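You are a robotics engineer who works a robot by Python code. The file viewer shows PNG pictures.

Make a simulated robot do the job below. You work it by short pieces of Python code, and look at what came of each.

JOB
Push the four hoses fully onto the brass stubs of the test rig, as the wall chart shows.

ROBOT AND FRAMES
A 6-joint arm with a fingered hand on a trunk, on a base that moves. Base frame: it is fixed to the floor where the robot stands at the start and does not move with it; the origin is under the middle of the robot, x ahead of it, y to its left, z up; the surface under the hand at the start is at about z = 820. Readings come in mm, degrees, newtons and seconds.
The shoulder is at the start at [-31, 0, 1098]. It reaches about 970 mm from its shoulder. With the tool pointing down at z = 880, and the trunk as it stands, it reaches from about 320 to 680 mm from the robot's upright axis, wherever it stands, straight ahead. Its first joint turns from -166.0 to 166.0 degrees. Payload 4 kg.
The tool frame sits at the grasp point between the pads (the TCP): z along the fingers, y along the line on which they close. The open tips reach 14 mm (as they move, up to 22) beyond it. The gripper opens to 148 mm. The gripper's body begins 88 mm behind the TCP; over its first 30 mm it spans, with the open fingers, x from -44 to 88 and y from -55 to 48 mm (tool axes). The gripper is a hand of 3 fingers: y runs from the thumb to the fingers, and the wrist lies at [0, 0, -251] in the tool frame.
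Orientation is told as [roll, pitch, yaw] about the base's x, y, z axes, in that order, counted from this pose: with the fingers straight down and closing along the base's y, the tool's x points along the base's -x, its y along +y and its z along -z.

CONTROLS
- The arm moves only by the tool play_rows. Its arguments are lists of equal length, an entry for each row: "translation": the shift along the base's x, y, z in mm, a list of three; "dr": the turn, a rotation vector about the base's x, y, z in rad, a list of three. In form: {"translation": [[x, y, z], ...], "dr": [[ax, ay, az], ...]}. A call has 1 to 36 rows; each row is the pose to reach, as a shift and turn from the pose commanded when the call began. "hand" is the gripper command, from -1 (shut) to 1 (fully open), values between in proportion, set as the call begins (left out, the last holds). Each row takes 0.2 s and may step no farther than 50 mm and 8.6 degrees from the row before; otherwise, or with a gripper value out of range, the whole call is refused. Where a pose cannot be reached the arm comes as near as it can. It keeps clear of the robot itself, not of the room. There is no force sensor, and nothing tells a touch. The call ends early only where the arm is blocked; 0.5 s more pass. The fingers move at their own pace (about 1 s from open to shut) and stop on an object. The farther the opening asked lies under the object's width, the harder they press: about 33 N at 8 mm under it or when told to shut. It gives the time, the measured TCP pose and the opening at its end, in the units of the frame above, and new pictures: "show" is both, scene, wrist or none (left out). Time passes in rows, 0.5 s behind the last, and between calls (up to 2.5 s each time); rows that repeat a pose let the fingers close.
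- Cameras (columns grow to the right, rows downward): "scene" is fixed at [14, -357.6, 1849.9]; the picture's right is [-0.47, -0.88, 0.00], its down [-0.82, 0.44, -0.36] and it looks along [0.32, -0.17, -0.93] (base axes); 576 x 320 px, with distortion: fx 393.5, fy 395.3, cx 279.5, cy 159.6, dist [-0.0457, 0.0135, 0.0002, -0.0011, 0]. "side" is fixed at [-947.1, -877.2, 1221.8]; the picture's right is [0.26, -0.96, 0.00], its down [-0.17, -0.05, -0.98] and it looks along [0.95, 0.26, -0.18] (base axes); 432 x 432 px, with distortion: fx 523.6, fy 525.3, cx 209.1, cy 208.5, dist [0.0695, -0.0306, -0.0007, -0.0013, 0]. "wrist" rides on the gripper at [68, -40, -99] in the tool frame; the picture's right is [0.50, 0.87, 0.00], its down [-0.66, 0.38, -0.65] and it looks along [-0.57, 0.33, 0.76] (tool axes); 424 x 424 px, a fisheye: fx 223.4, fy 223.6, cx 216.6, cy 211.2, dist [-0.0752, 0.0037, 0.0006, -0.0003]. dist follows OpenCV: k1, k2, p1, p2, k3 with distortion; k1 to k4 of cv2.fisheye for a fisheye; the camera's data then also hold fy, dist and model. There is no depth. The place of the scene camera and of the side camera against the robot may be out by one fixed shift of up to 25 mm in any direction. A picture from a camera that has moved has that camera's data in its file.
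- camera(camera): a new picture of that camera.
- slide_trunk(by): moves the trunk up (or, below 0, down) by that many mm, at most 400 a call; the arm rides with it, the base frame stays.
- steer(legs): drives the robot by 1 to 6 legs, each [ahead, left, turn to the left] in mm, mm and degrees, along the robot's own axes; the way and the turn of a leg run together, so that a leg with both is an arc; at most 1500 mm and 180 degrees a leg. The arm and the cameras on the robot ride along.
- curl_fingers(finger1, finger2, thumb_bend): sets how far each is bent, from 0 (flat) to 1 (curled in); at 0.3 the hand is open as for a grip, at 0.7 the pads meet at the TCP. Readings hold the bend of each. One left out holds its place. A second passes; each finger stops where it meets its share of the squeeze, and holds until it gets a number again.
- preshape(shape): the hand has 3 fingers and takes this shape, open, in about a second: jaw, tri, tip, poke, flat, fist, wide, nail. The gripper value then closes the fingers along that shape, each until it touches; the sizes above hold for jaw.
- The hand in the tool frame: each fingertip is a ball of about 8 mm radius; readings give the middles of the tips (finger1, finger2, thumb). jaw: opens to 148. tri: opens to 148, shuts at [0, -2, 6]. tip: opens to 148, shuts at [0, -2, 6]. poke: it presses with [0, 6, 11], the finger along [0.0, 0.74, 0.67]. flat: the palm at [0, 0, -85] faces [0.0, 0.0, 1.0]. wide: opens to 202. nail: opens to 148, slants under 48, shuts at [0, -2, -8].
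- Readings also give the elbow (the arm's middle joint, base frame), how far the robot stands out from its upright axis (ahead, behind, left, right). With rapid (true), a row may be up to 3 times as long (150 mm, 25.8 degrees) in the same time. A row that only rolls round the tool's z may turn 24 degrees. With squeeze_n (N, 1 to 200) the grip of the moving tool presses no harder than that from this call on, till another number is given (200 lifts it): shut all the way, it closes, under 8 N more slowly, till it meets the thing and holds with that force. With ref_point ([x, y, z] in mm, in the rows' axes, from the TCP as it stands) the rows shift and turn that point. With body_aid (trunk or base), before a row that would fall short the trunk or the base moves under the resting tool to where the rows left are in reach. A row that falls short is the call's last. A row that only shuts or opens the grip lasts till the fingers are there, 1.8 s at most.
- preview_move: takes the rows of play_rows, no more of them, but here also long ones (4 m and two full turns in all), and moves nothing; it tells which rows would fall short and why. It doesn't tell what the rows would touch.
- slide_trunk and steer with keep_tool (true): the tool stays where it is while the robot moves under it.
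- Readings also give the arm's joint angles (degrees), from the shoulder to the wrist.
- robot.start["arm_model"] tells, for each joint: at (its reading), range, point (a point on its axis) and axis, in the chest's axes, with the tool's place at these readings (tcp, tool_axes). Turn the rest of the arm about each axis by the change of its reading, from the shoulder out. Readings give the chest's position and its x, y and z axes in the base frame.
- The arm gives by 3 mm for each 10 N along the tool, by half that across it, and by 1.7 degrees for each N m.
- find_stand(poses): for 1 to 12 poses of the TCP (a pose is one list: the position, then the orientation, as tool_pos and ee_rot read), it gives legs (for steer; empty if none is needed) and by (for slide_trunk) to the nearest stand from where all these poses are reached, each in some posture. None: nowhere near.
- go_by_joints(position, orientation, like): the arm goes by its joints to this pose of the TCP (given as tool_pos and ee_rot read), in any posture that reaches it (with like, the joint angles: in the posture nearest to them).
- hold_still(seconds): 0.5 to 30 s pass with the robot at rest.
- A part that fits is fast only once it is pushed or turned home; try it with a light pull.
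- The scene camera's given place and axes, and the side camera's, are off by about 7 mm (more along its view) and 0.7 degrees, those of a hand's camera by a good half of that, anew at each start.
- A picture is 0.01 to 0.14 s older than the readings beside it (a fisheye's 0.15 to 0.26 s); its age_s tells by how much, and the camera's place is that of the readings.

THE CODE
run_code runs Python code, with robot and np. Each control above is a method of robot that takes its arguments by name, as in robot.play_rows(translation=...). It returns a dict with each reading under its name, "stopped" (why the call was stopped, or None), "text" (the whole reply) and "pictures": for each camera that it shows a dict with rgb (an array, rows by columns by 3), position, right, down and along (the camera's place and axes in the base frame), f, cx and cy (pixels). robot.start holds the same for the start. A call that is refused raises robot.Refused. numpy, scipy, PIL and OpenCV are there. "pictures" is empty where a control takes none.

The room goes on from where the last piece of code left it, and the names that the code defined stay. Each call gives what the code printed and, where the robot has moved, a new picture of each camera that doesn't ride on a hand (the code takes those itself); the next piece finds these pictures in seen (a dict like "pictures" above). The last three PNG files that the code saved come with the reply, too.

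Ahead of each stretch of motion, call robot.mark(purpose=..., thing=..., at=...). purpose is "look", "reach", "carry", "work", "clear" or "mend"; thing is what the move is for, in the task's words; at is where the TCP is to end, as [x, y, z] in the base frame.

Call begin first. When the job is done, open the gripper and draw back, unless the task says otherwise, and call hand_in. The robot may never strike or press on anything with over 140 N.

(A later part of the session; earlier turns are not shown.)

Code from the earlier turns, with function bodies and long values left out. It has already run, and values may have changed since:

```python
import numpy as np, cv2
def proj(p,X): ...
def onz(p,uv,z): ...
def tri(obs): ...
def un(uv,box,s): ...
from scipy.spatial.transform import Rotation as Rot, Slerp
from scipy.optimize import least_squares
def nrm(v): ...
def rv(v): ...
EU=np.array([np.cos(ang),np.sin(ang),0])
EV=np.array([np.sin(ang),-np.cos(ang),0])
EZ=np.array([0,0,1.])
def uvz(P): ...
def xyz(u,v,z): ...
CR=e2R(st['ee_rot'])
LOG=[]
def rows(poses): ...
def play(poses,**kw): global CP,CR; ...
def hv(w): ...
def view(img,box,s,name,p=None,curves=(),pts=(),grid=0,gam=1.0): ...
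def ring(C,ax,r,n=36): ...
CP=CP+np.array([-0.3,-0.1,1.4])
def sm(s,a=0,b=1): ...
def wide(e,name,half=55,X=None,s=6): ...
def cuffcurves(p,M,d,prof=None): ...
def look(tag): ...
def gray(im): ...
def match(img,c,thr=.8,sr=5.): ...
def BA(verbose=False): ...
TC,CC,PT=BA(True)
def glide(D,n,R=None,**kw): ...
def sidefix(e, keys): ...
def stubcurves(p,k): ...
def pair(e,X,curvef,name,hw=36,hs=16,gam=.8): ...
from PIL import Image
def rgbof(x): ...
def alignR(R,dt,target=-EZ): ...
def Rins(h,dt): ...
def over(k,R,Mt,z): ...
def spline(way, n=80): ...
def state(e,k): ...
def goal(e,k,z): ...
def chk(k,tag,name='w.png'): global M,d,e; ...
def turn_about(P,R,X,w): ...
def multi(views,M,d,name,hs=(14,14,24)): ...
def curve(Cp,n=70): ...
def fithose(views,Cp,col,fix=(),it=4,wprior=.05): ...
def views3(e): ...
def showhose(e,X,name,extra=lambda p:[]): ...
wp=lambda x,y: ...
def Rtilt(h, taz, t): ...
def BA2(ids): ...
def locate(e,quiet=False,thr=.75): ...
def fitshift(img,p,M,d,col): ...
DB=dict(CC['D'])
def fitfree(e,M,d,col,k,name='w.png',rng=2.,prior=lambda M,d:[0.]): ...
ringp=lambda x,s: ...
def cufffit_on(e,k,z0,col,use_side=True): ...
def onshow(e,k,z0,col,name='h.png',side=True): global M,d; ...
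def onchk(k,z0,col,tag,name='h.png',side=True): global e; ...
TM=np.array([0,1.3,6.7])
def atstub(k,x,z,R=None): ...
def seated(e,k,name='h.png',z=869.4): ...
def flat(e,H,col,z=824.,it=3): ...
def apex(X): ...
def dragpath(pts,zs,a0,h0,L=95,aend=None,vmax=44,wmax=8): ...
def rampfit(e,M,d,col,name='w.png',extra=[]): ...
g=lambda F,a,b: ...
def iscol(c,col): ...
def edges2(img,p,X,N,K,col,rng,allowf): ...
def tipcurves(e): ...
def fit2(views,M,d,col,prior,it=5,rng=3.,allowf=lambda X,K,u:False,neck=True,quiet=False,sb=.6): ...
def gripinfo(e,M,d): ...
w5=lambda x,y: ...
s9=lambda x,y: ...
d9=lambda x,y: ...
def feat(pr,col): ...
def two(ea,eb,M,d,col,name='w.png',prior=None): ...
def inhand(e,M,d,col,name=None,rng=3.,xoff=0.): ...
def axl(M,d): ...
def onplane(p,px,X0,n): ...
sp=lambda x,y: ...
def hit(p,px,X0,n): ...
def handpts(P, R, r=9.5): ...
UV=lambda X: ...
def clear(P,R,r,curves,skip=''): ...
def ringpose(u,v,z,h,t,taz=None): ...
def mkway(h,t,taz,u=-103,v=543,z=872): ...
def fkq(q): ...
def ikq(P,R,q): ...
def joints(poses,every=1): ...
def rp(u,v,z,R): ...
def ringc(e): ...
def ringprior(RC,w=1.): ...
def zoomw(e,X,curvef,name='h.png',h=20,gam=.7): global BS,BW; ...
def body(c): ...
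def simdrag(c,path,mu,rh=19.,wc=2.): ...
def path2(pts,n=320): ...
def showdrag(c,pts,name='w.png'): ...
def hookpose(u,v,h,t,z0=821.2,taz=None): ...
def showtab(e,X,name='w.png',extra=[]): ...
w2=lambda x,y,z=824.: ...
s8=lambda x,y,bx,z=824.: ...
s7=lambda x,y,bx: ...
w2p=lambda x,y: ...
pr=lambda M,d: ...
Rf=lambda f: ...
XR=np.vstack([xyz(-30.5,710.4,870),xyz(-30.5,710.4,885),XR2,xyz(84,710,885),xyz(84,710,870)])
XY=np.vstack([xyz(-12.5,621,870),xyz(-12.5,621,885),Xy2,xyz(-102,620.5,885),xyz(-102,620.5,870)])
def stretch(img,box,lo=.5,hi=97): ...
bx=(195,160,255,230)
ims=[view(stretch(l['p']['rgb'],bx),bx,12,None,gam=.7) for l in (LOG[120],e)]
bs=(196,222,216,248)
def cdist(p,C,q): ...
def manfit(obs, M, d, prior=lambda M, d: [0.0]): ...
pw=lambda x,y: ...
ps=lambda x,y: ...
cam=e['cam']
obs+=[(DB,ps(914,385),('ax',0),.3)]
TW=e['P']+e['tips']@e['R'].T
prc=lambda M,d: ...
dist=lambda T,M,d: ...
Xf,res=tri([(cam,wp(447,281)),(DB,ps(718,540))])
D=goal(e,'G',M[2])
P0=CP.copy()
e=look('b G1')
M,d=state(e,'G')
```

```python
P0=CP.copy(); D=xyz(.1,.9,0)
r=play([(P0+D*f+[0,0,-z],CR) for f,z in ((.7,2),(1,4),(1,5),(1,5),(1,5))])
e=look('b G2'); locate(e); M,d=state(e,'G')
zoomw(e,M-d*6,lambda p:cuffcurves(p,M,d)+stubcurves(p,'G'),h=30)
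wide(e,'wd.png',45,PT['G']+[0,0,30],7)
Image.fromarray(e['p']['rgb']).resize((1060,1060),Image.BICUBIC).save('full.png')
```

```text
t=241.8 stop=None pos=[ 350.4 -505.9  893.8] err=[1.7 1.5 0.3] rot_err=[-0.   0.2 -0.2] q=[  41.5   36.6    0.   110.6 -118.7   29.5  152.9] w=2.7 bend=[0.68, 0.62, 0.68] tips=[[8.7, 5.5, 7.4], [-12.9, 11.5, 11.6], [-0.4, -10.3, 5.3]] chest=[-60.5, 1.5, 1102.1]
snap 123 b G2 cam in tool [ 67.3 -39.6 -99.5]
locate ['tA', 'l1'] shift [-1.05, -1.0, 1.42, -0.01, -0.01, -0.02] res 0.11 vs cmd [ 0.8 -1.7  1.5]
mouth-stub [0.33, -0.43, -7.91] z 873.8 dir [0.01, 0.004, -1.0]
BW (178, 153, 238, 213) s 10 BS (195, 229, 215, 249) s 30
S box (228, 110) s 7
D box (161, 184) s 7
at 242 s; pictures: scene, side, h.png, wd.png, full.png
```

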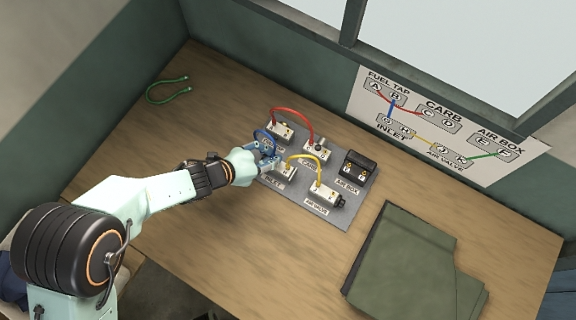

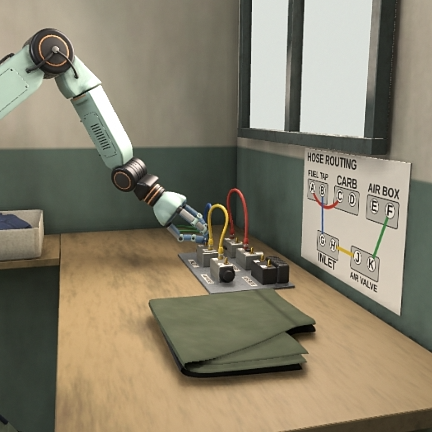

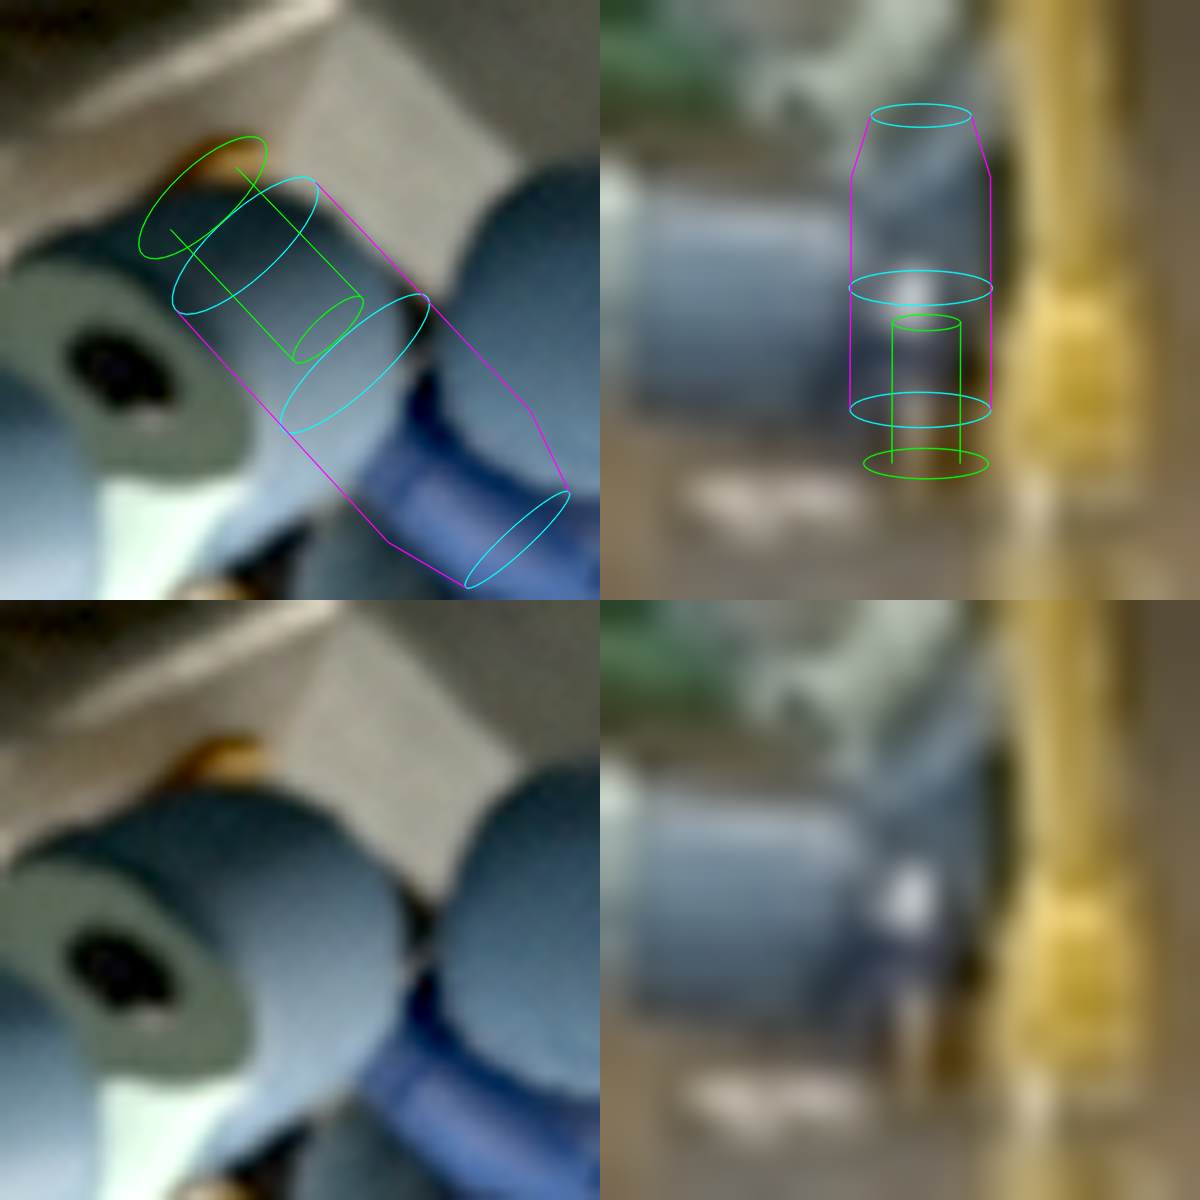

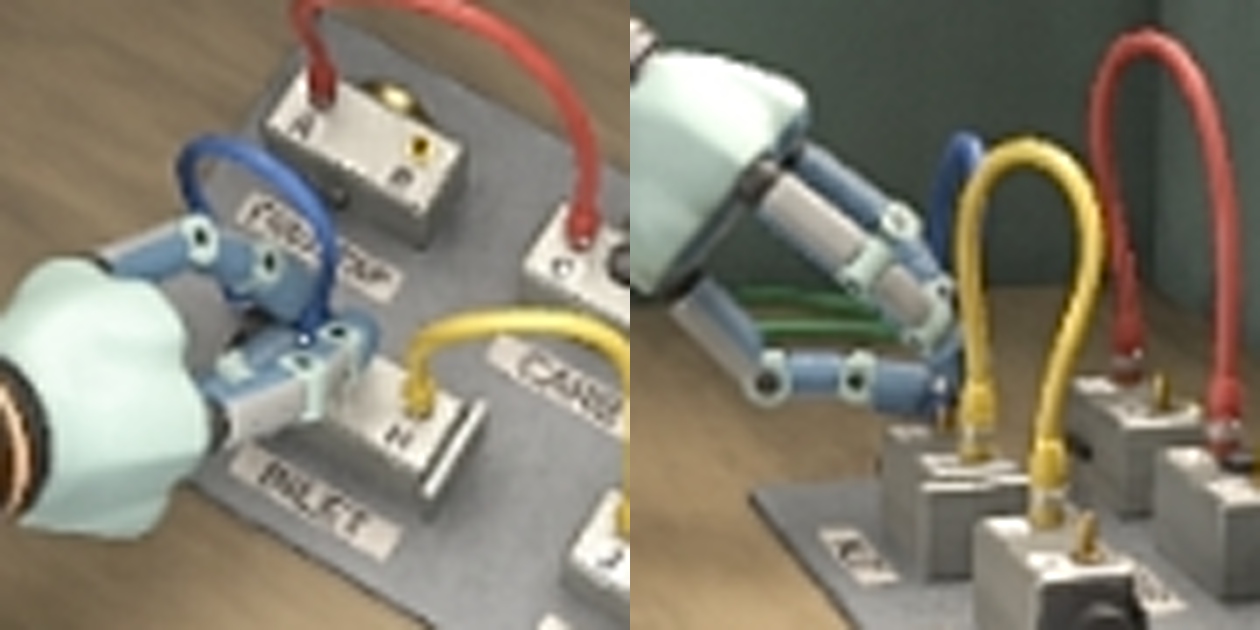

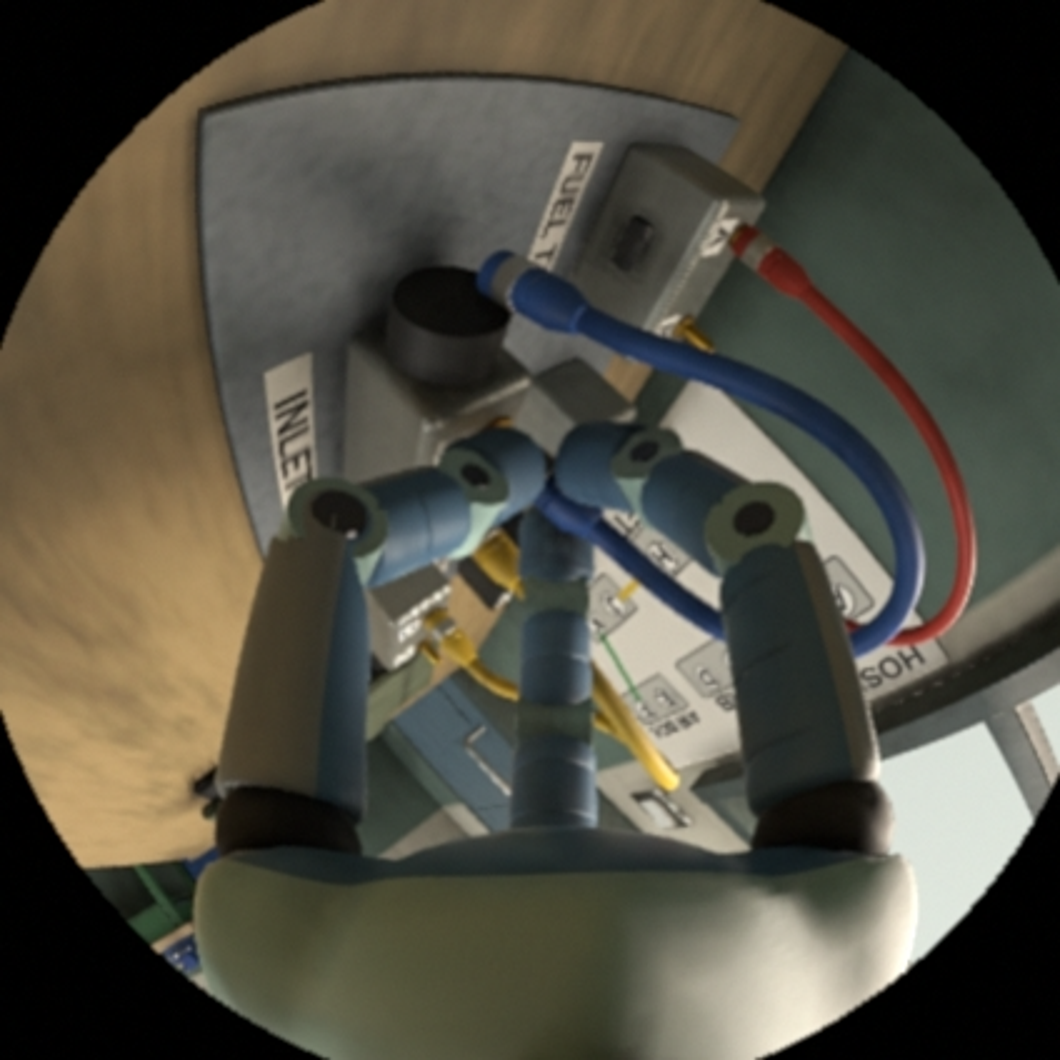

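```python
def regrip(k,zr,Rn,offs,n=5,hand=15):
    c0=CP+CR@TM; c1=PT[k]-xyz(offs[0],offs[1],0); c1[2]=zr-offs[2]
    v=Rot.from_matrix(Rn@CR.T).as_rotvec(); poses=[(CP+[0,0,1.],CR)]
    for i in range(1,n+1):
        f=(sm(i/n)+i/n)/2; R=rv(v*f)@CR; c=c0+[0,0,1.]+(c1-c0-[0,0,1.])*f; poses.append((c-R@TM,R))
    return poses
poses=regrip('G',903.5,Rtilt(100,97,25),(1.0,-.8,.6),n=5)
print(uvz(CP+CR@TM)-uvz(PT['G'])*[1,1,0]); print(joints(poses).round(0).astype(int).tolist()); print(clear(*poses[-1],15,{'y':XY,'r':XR},'G'))
tt,dd=rows(poses); txt=robot.preview_move(translation=tt,dr=dd)['text']; print(txt); assert txt.startswith('every')
r=play(poses+[poses[-1]],hand=hv(15),squeeze_n=200)
e=look('b Gring'); locate(e); RC=ringc(e); print(uvz(RC)-uvz(PT['G']))
M=PT['G'].copy(); M[2]=877; d=-EZ
zoomw(e,M-d*12,lambda p:cuffcurves(p,M,d)+stubcurves(p,'G'),h=30)
```

```text
[  3.3  -0.6 890.3]
[[42, 36, 111, -119, 29, 153], [43, 35, 109, -111, 24, 144], [45, 35, 106, -90, 18, 122], [46, 34, 101, -56, 17, 86], [48, 35, 97, -29, 21, 59], [49, 36, 94, -18, 25, 47]]
{'y': (1, 'f21'), 'r': (54, 'f12'), 'rig': (19, 'th0', 'tG')}
every row is in reach
fingertips at the last pose, as now bent (base frame): [[357.0, -520.0, 904.0], [336.0, -530.0, 901.0], [345.0, -506.0, 899.0]]
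t=244.1 stop=None pos=[ 347.5 -514.   909.4] err=[ 1.4 -1.2  1. ] rot_err=[-0.1 -0.1 -0.1] q=[ 49.   35.5   0.   93.6 -17.9  25.3  47.6] w=15.1 bend=[0.66, 0.66, 0.66] tips=[[13.8, 7.1, 6.5], [-14.3, 7.9, 5.7], [-0.4, -15.7, 5.1]] chest=[-60.4, 1.2, 1102.2]
snap 124 b Gring cam in tool [ 67.9 -39.9 -98.3]
locate ['tA', 'tB', 'tG', 'tJ', 'l1'] shift [-1.17, -1.66, 0.41, -0.02, 0.06, -0.05] res 0.37 vs cmd [-1.2  1.1  1. ]
[-1.8  0.1 22.4]
BW (179, 146, 239, 206) s 10 BS (195, 226, 215, 246) s 30
at 244 s; pictures: scene, side, h.png
```

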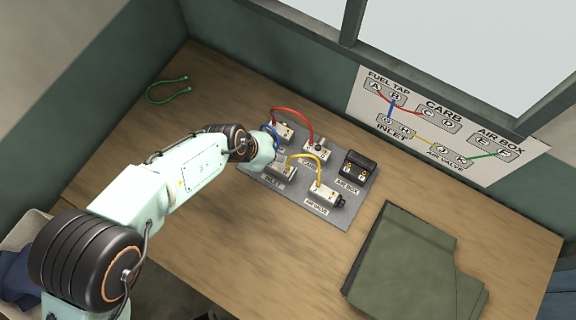

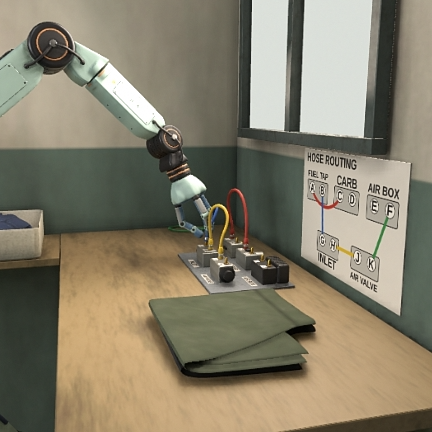

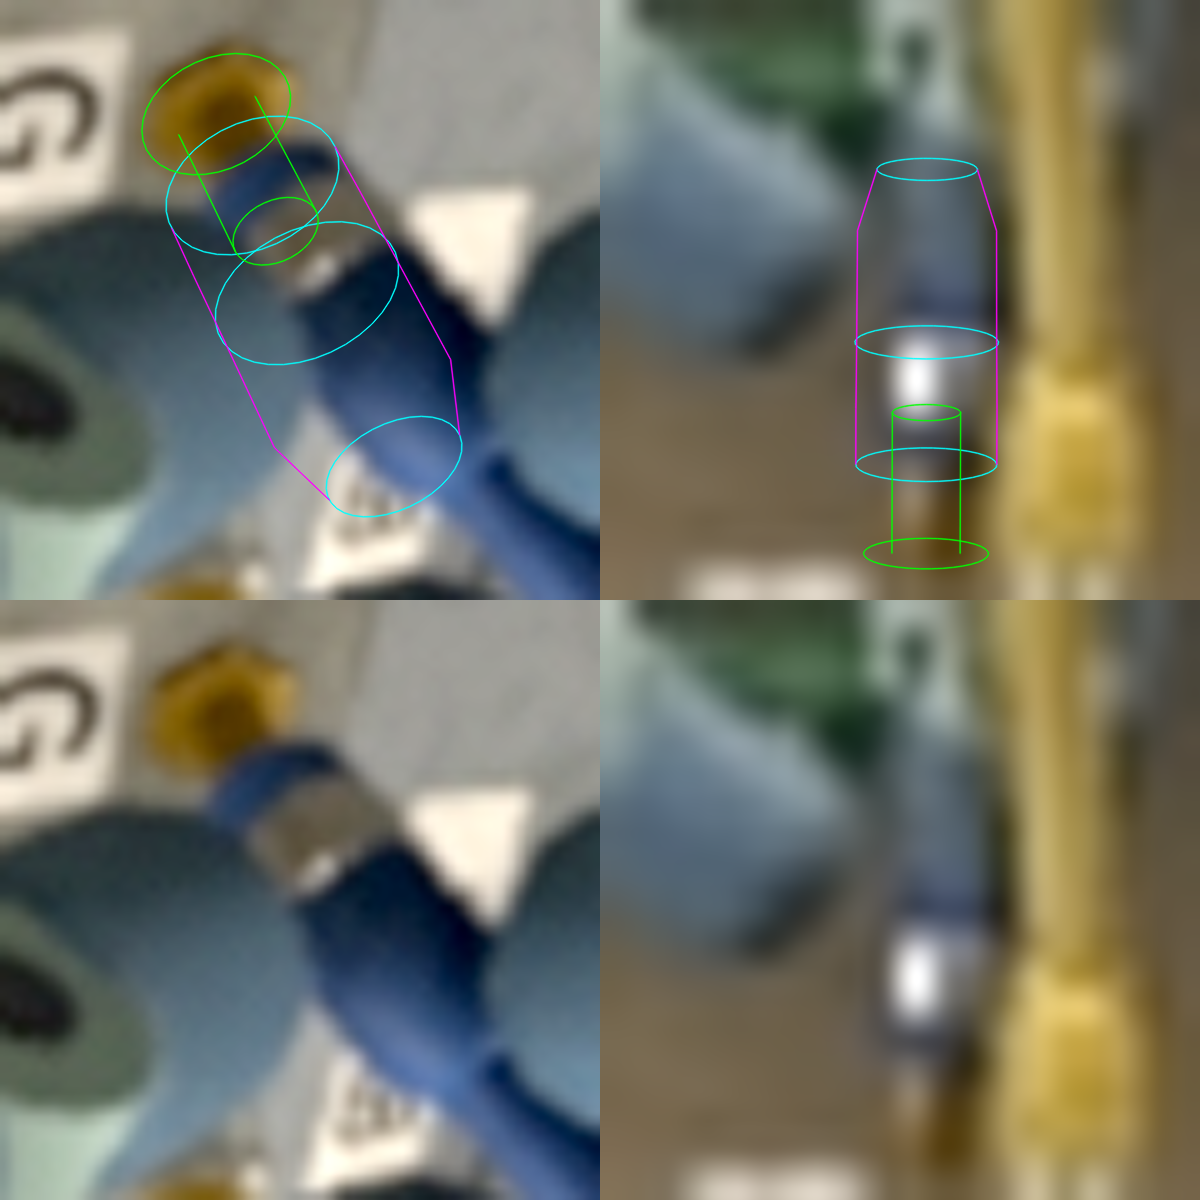

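```python
pw=lambda x,y:un((x,y),BW,10); ps=lambda x,y:un((x-600,y),BS,30); cam=e['cam']
obs=[(cam,pw(*q),'sil',.4) for q in ((215,232),(303,330),(335,415),(350,160),(410,232),(465,300))]+[(cam,pw(*q),('ring',0,6.2),.5) for q in ((215,190),(255,153),(305,143))]+[(cam,pw(*q),('ring',11,6.3),.5) for q in ((310,295),(370,250))]+[(cam,pw(470,470),('ring',26.5,4.4),.8)]
obs+=[(DB,ps(930,455),('ax',0),.3),(DB,ps(945,330),('ax',11),.4)]
M,d=manfit(obs,M,d); print('mouth-stub',uvz(M)-uvz(PT['G']),'lean',np.round(-np.degrees(np.arcsin([d@EU,d@EV])),1),'neck',uvz(M-26.5*d)-uvz(PT['G']))
print([(uvz(t)-uvz(PT['G'])).round(1).tolist() for t in e['P']+e['tips']@e['R'].T])
zoomw(e,M-d*12,lambda p:cuffcurves(p,M,d)+stubcurves(p,'G'),h=30)
```

```text
res [-3.5, -7.1, -1.3, 4.4, 3.3, 2.5, -0.1, 0.2, 3.0, -0.4, -0.6, -0.2, 1.9, 0.3, 2.9, 1.0, 0.0] sd uvz [0.5 0.3 0.5]
mouth-stub [-0.2  1.9 -4.2] lean [-7.9 13.4] neck [-3.8  8.  21.3]
[[8.8, 11.8, 24.6], [-17.4, 1.8, 26.2], [3.2, -13.3, 16.5]]
BW (185, 147, 245, 207) s 10 BS (197, 226, 217, 246) s 30
at 244 s; pictures: h.png
```

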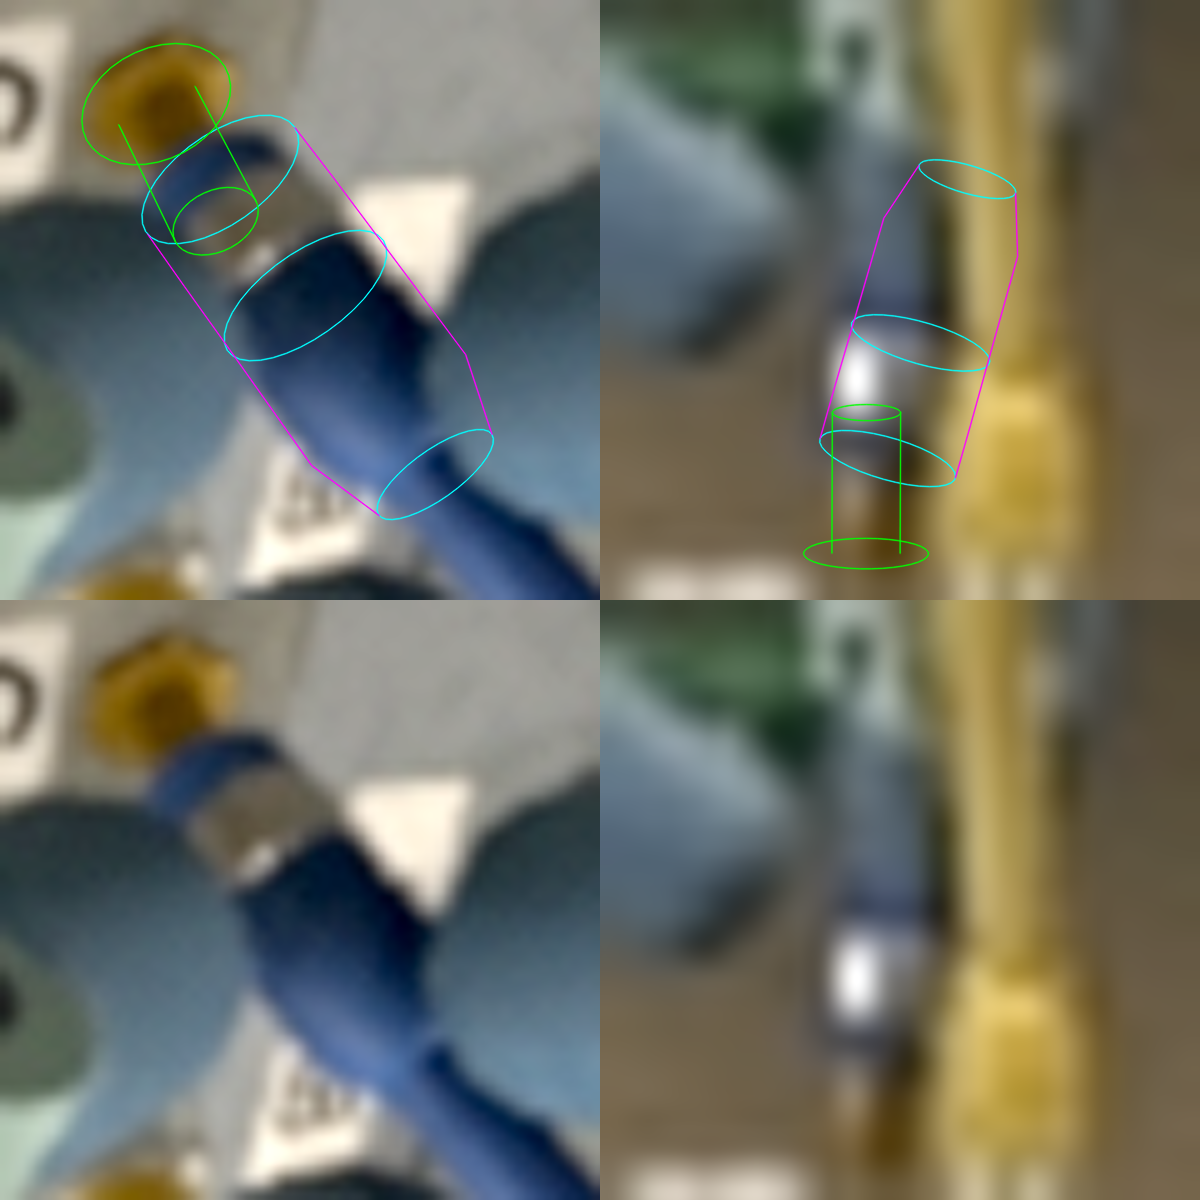

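```python
BW0=(179,146); 
for z in (903,905,907):
    N=onz(cam,un((452,490),BW0,10),z); print(z,uvz(N)-uvz(PT['G']),(proj(DB,N)-np.array([195,226])+.5)*30+[600,0])
for z in (878,879,880):
    N=onz(cam,un((272,205),BW0,10),z); print(z,uvz(N)-uvz(PT['G']),(proj(DB,N)-np.array([195,226])+.5)*30+[600,0])
```

```text
903 [-3.7  5.  21.3] [993.3 180.8]
905 [-1.2  3.6 23.3] [970.  153.3]
907 [ 1.3  2.1 25.3] [946.8 125.8]
878 [-1.   1.2 -3.7] [943.  455.3]
879 [-0.1  0.7 -2.7] [934.7 442.2]
880 [ 0.8  0.2 -1.7] [926.4 429. ]
at 244 s; pictures: none, as the robot has not moved
```

```python
r=play([(CP+xyz(1.3,2.3,1.5),CR)]*2)
r=play([(CP,CR)]*2,hand=-1)
e=look('b Gregrip'); locate(e); RC=ringc(e); print(uvz(RC)-uvz(PT['G']))
M=PT['G'].copy(); M[2]=879; d=nrm(M-RC)
zoomw(e,M-d*12,lambda p:cuffcurves(p,M,d)+stubcurves(p,'G'),h=30)
```

```text
t=244.7 stop=None pos=[ 348.7 -514.2  910. ] err=[ 0.3 -0.1  0.1] rot_err=[-0.  -0.1 -0.1] q=[ 49.   35.7   0.   93.  -17.7  25.8  47.4] w=14.8 bend=[0.66, 0.66, 0.66] tips=[[13.3, 7.1, 5.8], [-14.2, 7.4, 6.6], [-0.4, -15.7, 5.1]] chest=[-60.4, 1.2, 1102.2]
t=246.3 stop=None pos=[ 349.7 -514.2  912.2] err=[ 1.3 -0.1  2.3] rot_err=[-0.1 -0.1 -0.1] q=[ 49.   35.6   0.   93.1 -17.7  25.8  47.4] w=0.0 bend=[0.68, 0.68, 0.7] tips=[[9.9, 5.2, 7.9], [-9.8, 4.5, 8.2], [0.7, -5.9, 6.6]] chest=[-60.6, 1.5, 1102.2]
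snap 125 b Gregrip cam in tool [ 67.8 -38.8 -99.3]
locate ['tA', 'tB', 'tG', 'tJ', 'tK', 'l1'] shift [-0.71, -1.9, 0.18, -0.03, 0.03, -0.06] res 0.28 vs cmd [-1.   0.7  2.2]
[-0.5  4.3 24.1]
BW (178, 147, 238, 207) s 10 BS (196, 225, 216, 245) s 30
at 246 s; pictures: scene, side, h.png
```

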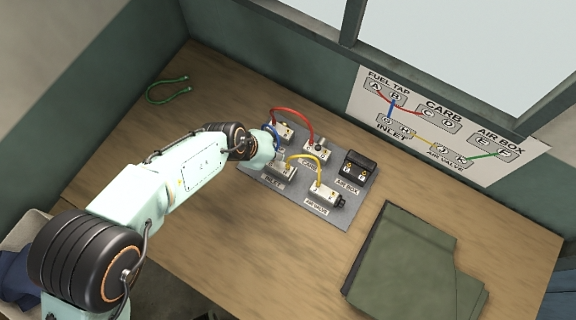

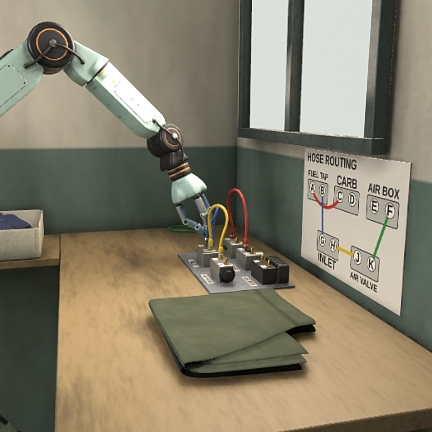

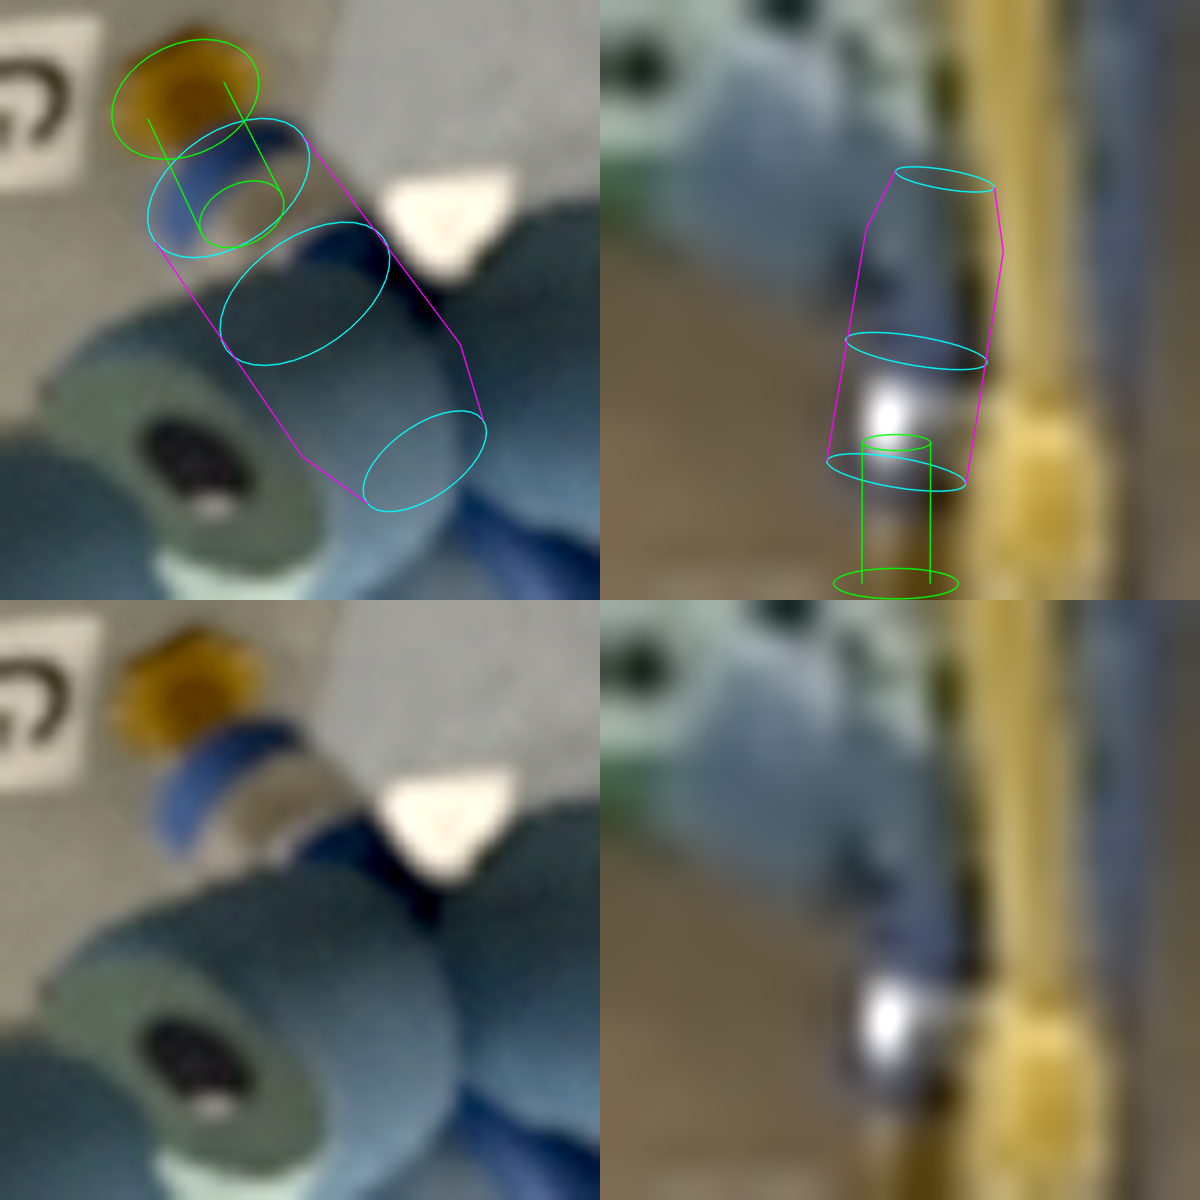

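```python
P0=CP.copy()
r=play([(P0+xyz(*q),CR) for q in ((.3,-2.5,-.5),(.3,-3.8,-3),(.1,-3.5,-8),(-.1,-3.1,-13),(-.3,-2.7,-17.5),(-.3,-2.6,-20.5),(-.3,-2.6,-20.5),(-.3,-2.6,-20.5))])
e=look('b Gpush'); locate(e); seated(e,'G')
```

```text
t=248.1 stop=None pos=[ 350.5 -510.8  904. ] err=[ 3.7  1.2 14.6] rot_err=[-1.1 -0.8  0. ] q=[ 48.5  36.    0.   94.4 -20.5  23.4  50.7] w=0.0 bend=[0.67, 0.67, 0.71] tips=[[10.2, 6.9, 7.9], [-9.4, 7.8, 7.9], [0.0, -0.9, 3.2]] chest=[-61.9, 3.4, 1101.6]
snap 126 b Gpush cam in tool [ 67.  -39.8 -98.9]
locate ['tA', 'tG', 'tJ', 'l1', 'l6'] shift [-1.16, -1.68, 0.66, -0.04, 0.03, -0.06] res 0.51 vs cmd [ 1.4 -0.2 14.7]
toolpose vs cmd [ 3.2  0.  14. ] tips-stub [[8.9, 9.3, 900.0], [-9.7, 2.9, 900.6], [2.7, -2.9, 900.9]]
at 248 s; pictures: scene, side, h.png
```

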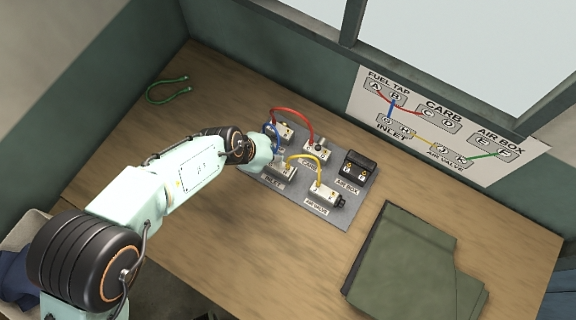

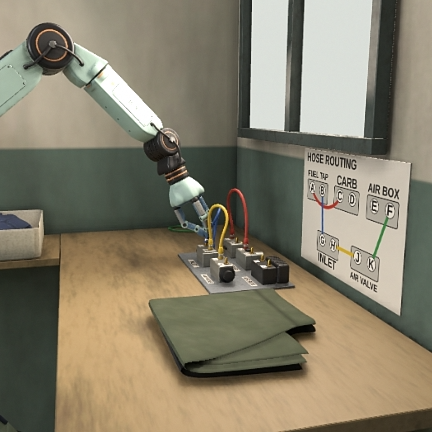

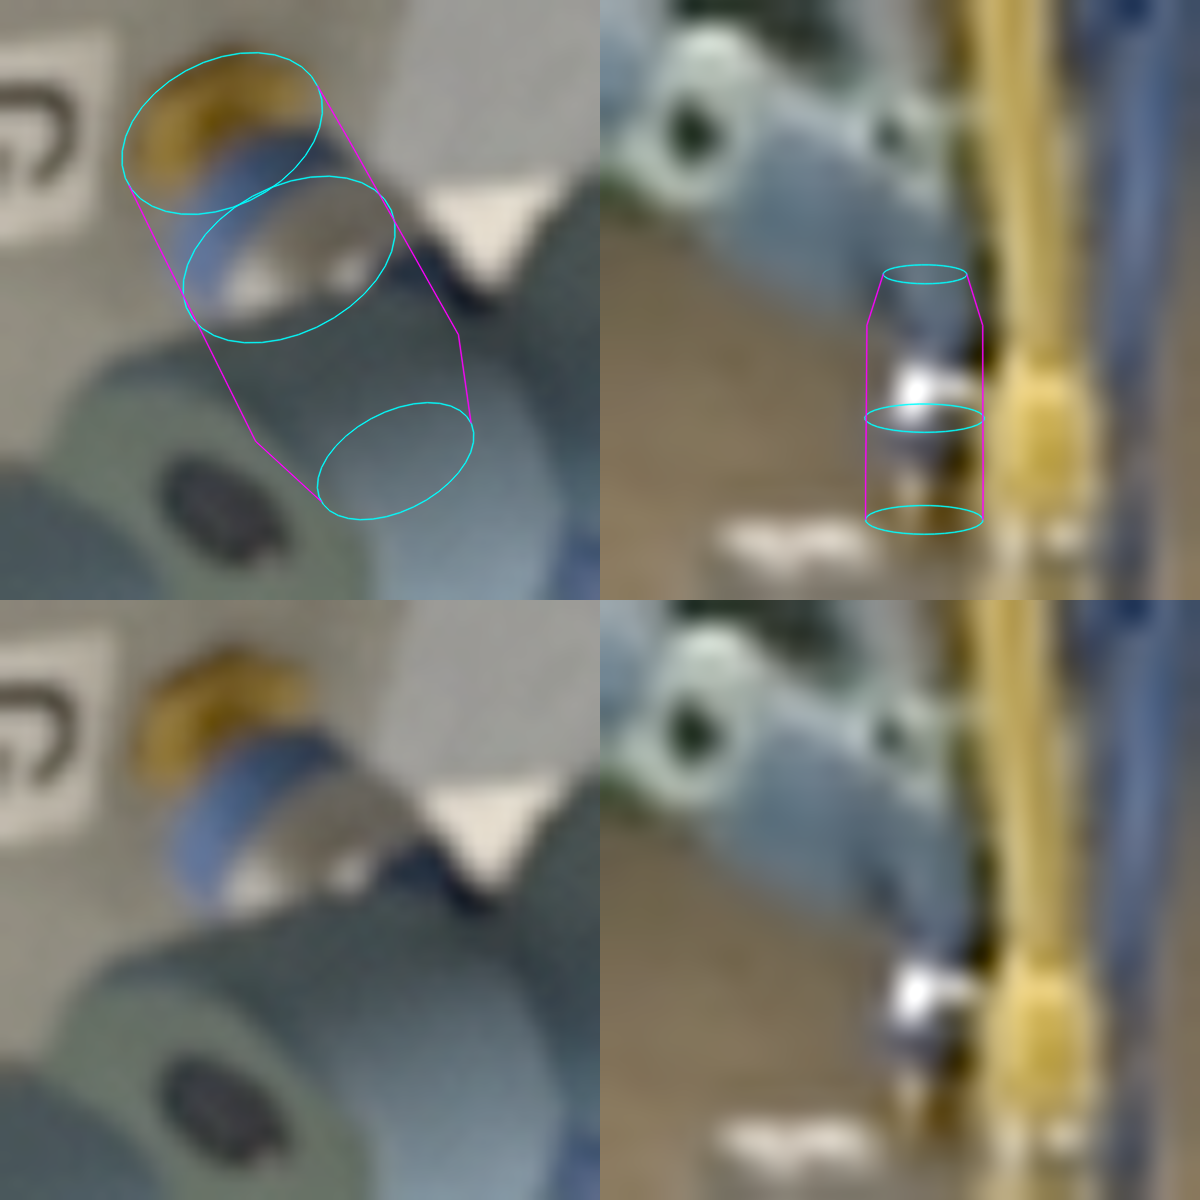

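```python
P0=CP.copy()
r=play([(P0+xyz(*q),CR) for q in ((0,-1,5),(0,-3,9),(0,-5,10),(0,-5,10),(0,-5,10))])
e=look('b Gease'); locate(e); RC=ringc(e); print(uvz(RC)-uvz(PT['G']))
M=PT['G'].copy(); M[2]=876; d=-EZ
zoomw(e,M-d*12,lambda p:cuffcurves(p,M,d)+stubcurves(p,'G'),h=30)
```

```text
t=249.5 stop=None pos=[ 347.4 -508.2  904.9] err=[ 3.2 -0.4  5.5] rot_err=[-0.7 -0.5 -0. ] q=[ 48.5  35.3   0.   95.1 -20.   23.8  50.1] w=0.0 bend=[0.67, 0.68, 0.7] tips=[[11.4, 5.2, 8.2], [-7.7, 6.0, 7.4], [-0.3, -1.7, 4.4]] chest=[-60.8, 0.1, 1103.4]
snap 127 b Gease cam in tool [  67.6  -40.4 -100.3]
locate ['tA', 'tB', 'tE', 'tJ', 'l1'] shift [-0.96, -0.88, 0.5, -0.02, 0.03, -0.06] res 0.32 vs cmd [1.  0.7 6.6]
[ 1.2 -1.9 19.6]
BW (187, 151, 247, 211) s 10 BS (195, 226, 215, 246) s 30
at 250 s; pictures: scene, side, h.png
```

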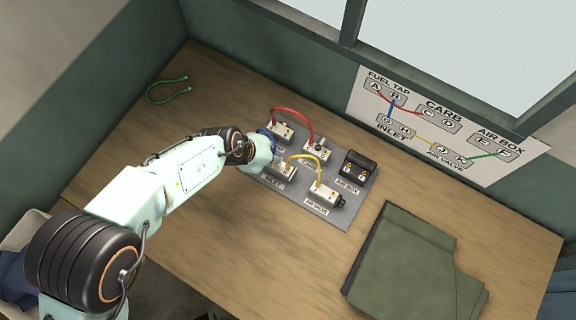

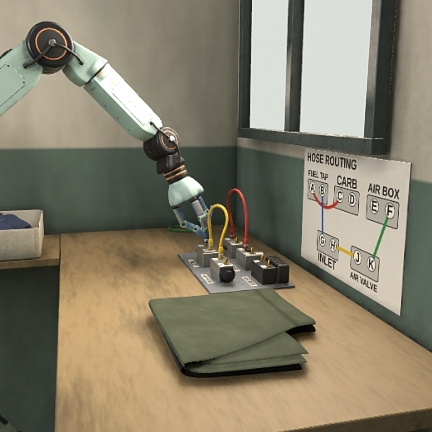

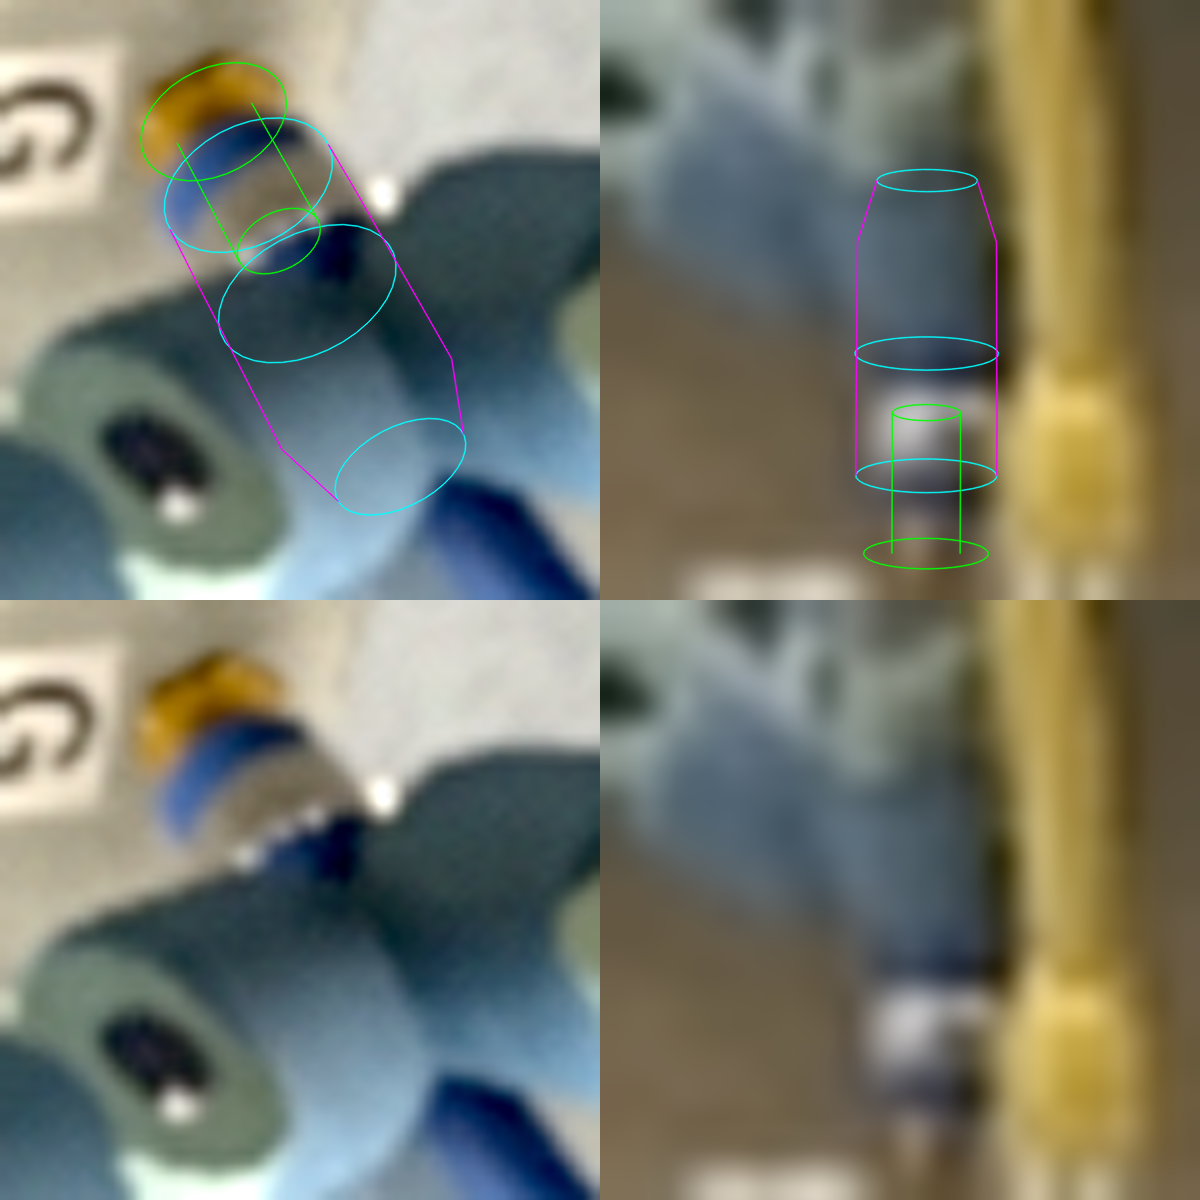

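```python
P0=CP.copy()
r=play([(P0+xyz(*q),CR) for q in ((-.5,-1,-2),(-.9,-1,-6),(-1.1,-.6,-10),(-1.1,-.4,-12),(-1.1,-.4,-12),(-1.1,-.4,-12))])
e=look('b Gpush2'); locate(e); seated(e,'G')
```

```text
t=251.5 stop=None pos=[ 345.1 -506.1  898. ] err=[ 2.   1.9 10.6] rot_err=[-0.8 -0.6 -0. ] q=[ 48.5  35.8   0.   95.9 -21.2  22.4  51.5] w=0.0 bend=[0.68, 0.69, 0.7] tips=[[10.1, 3.3, 6.3], [-8.2, 4.4, 7.9], [0.3, -0.5, 3.3]] chest=[-61.5, 1.5, 1101.5]
snap 128 b Gpush2 cam in tool [ 68.1 -40.  -99.9]
locate ['tA', 'tE', 'tJ', 'l1'] shift [-0.21, -1.28, 1.42, -0.05, 0.02, 0.05] res 0.27 vs cmd [ 1.7 -0.9 11.7]
toolpose vs cmd [ 2.6 -0.8 10.3] tips-stub [[9.5, -0.5, 894.8], [-8.2, -5.6, 894.1], [2.1, -8.5, 896.0]]
at 252 s; pictures: scene, side, h.png
```

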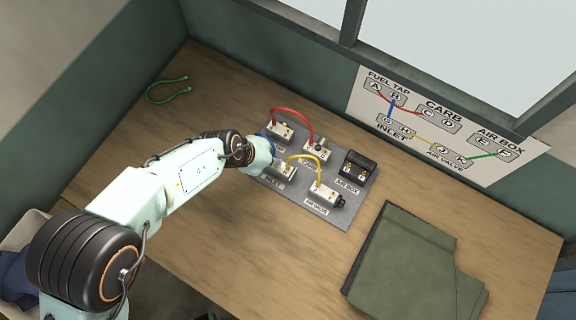

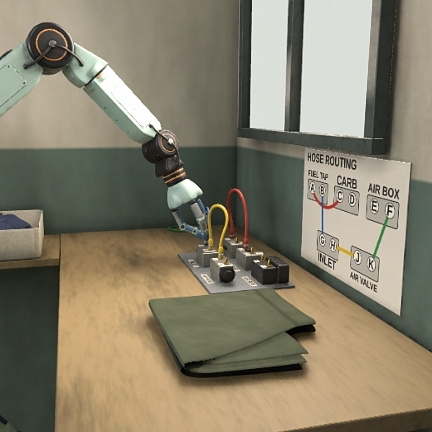

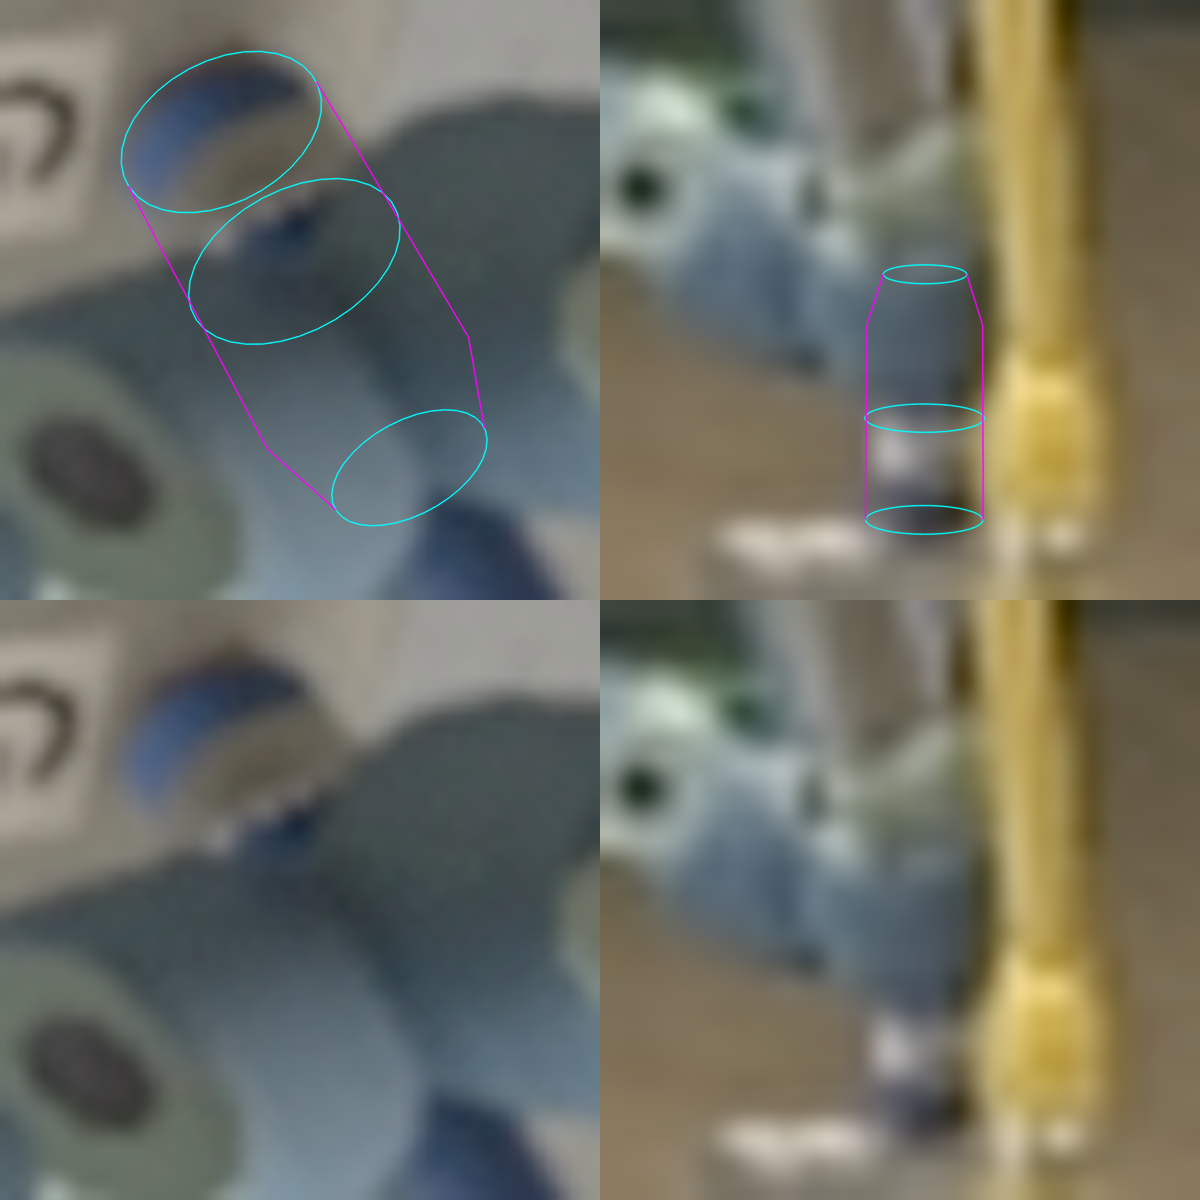

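```python
P0=CP.copy()
r=play([(P0+xyz(*q),CR) for q in ((.3,.5,6),(.6,1.5,12),(.8,2,16.5),(.8,2,17),(.8,2,17))])
e=look('b Gpull'); locate(e); seated(e,'G')
wide(e,'wd.png',45,PT['G']+[0,0,30],7)
Image.fromarray(e['p']['rgb']).resize((1060,1060),Image.BICUBIC).save('full.png')
```

```text
t=252.8 stop=None pos=[ 346.  -508.6  905. ] err=[1.2 0.7 0.6] rot_err=[-0.  -0.1 -0.1] q=[ 48.7  35.5   0.   94.6 -18.7  24.6  48.8] w=0.0 bend=[0.69, 0.7, 0.7] tips=[[8.9, 0.8, 7.0], [-8.0, 1.1, 7.2], [0.5, -2.5, 3.4]] chest=[-60.0, 0.3, 1103.8]
snap 129 b Gpull cam in tool [ 67.3 -39.3 -98. ]
locate ['tA', 'tE', 'tJ', 'l1'] shift [-0.09, -0.75, -0.29, -0.01, -0.05, -0.03] res 0.15 vs cmd [ 0.7 -0.3  0.1]
toolpose vs cmd [1.1 0.2 0.4] tips-stub [[8.7, -0.2, 898.4], [-7.1, -6.1, 898.7], [2.6, -7.5, 900.4]]
S box (228, 110) s 7
D box (161, 184) s 7
at 253 s; pictures: scene, side, h.png, wd.png, full.png
```

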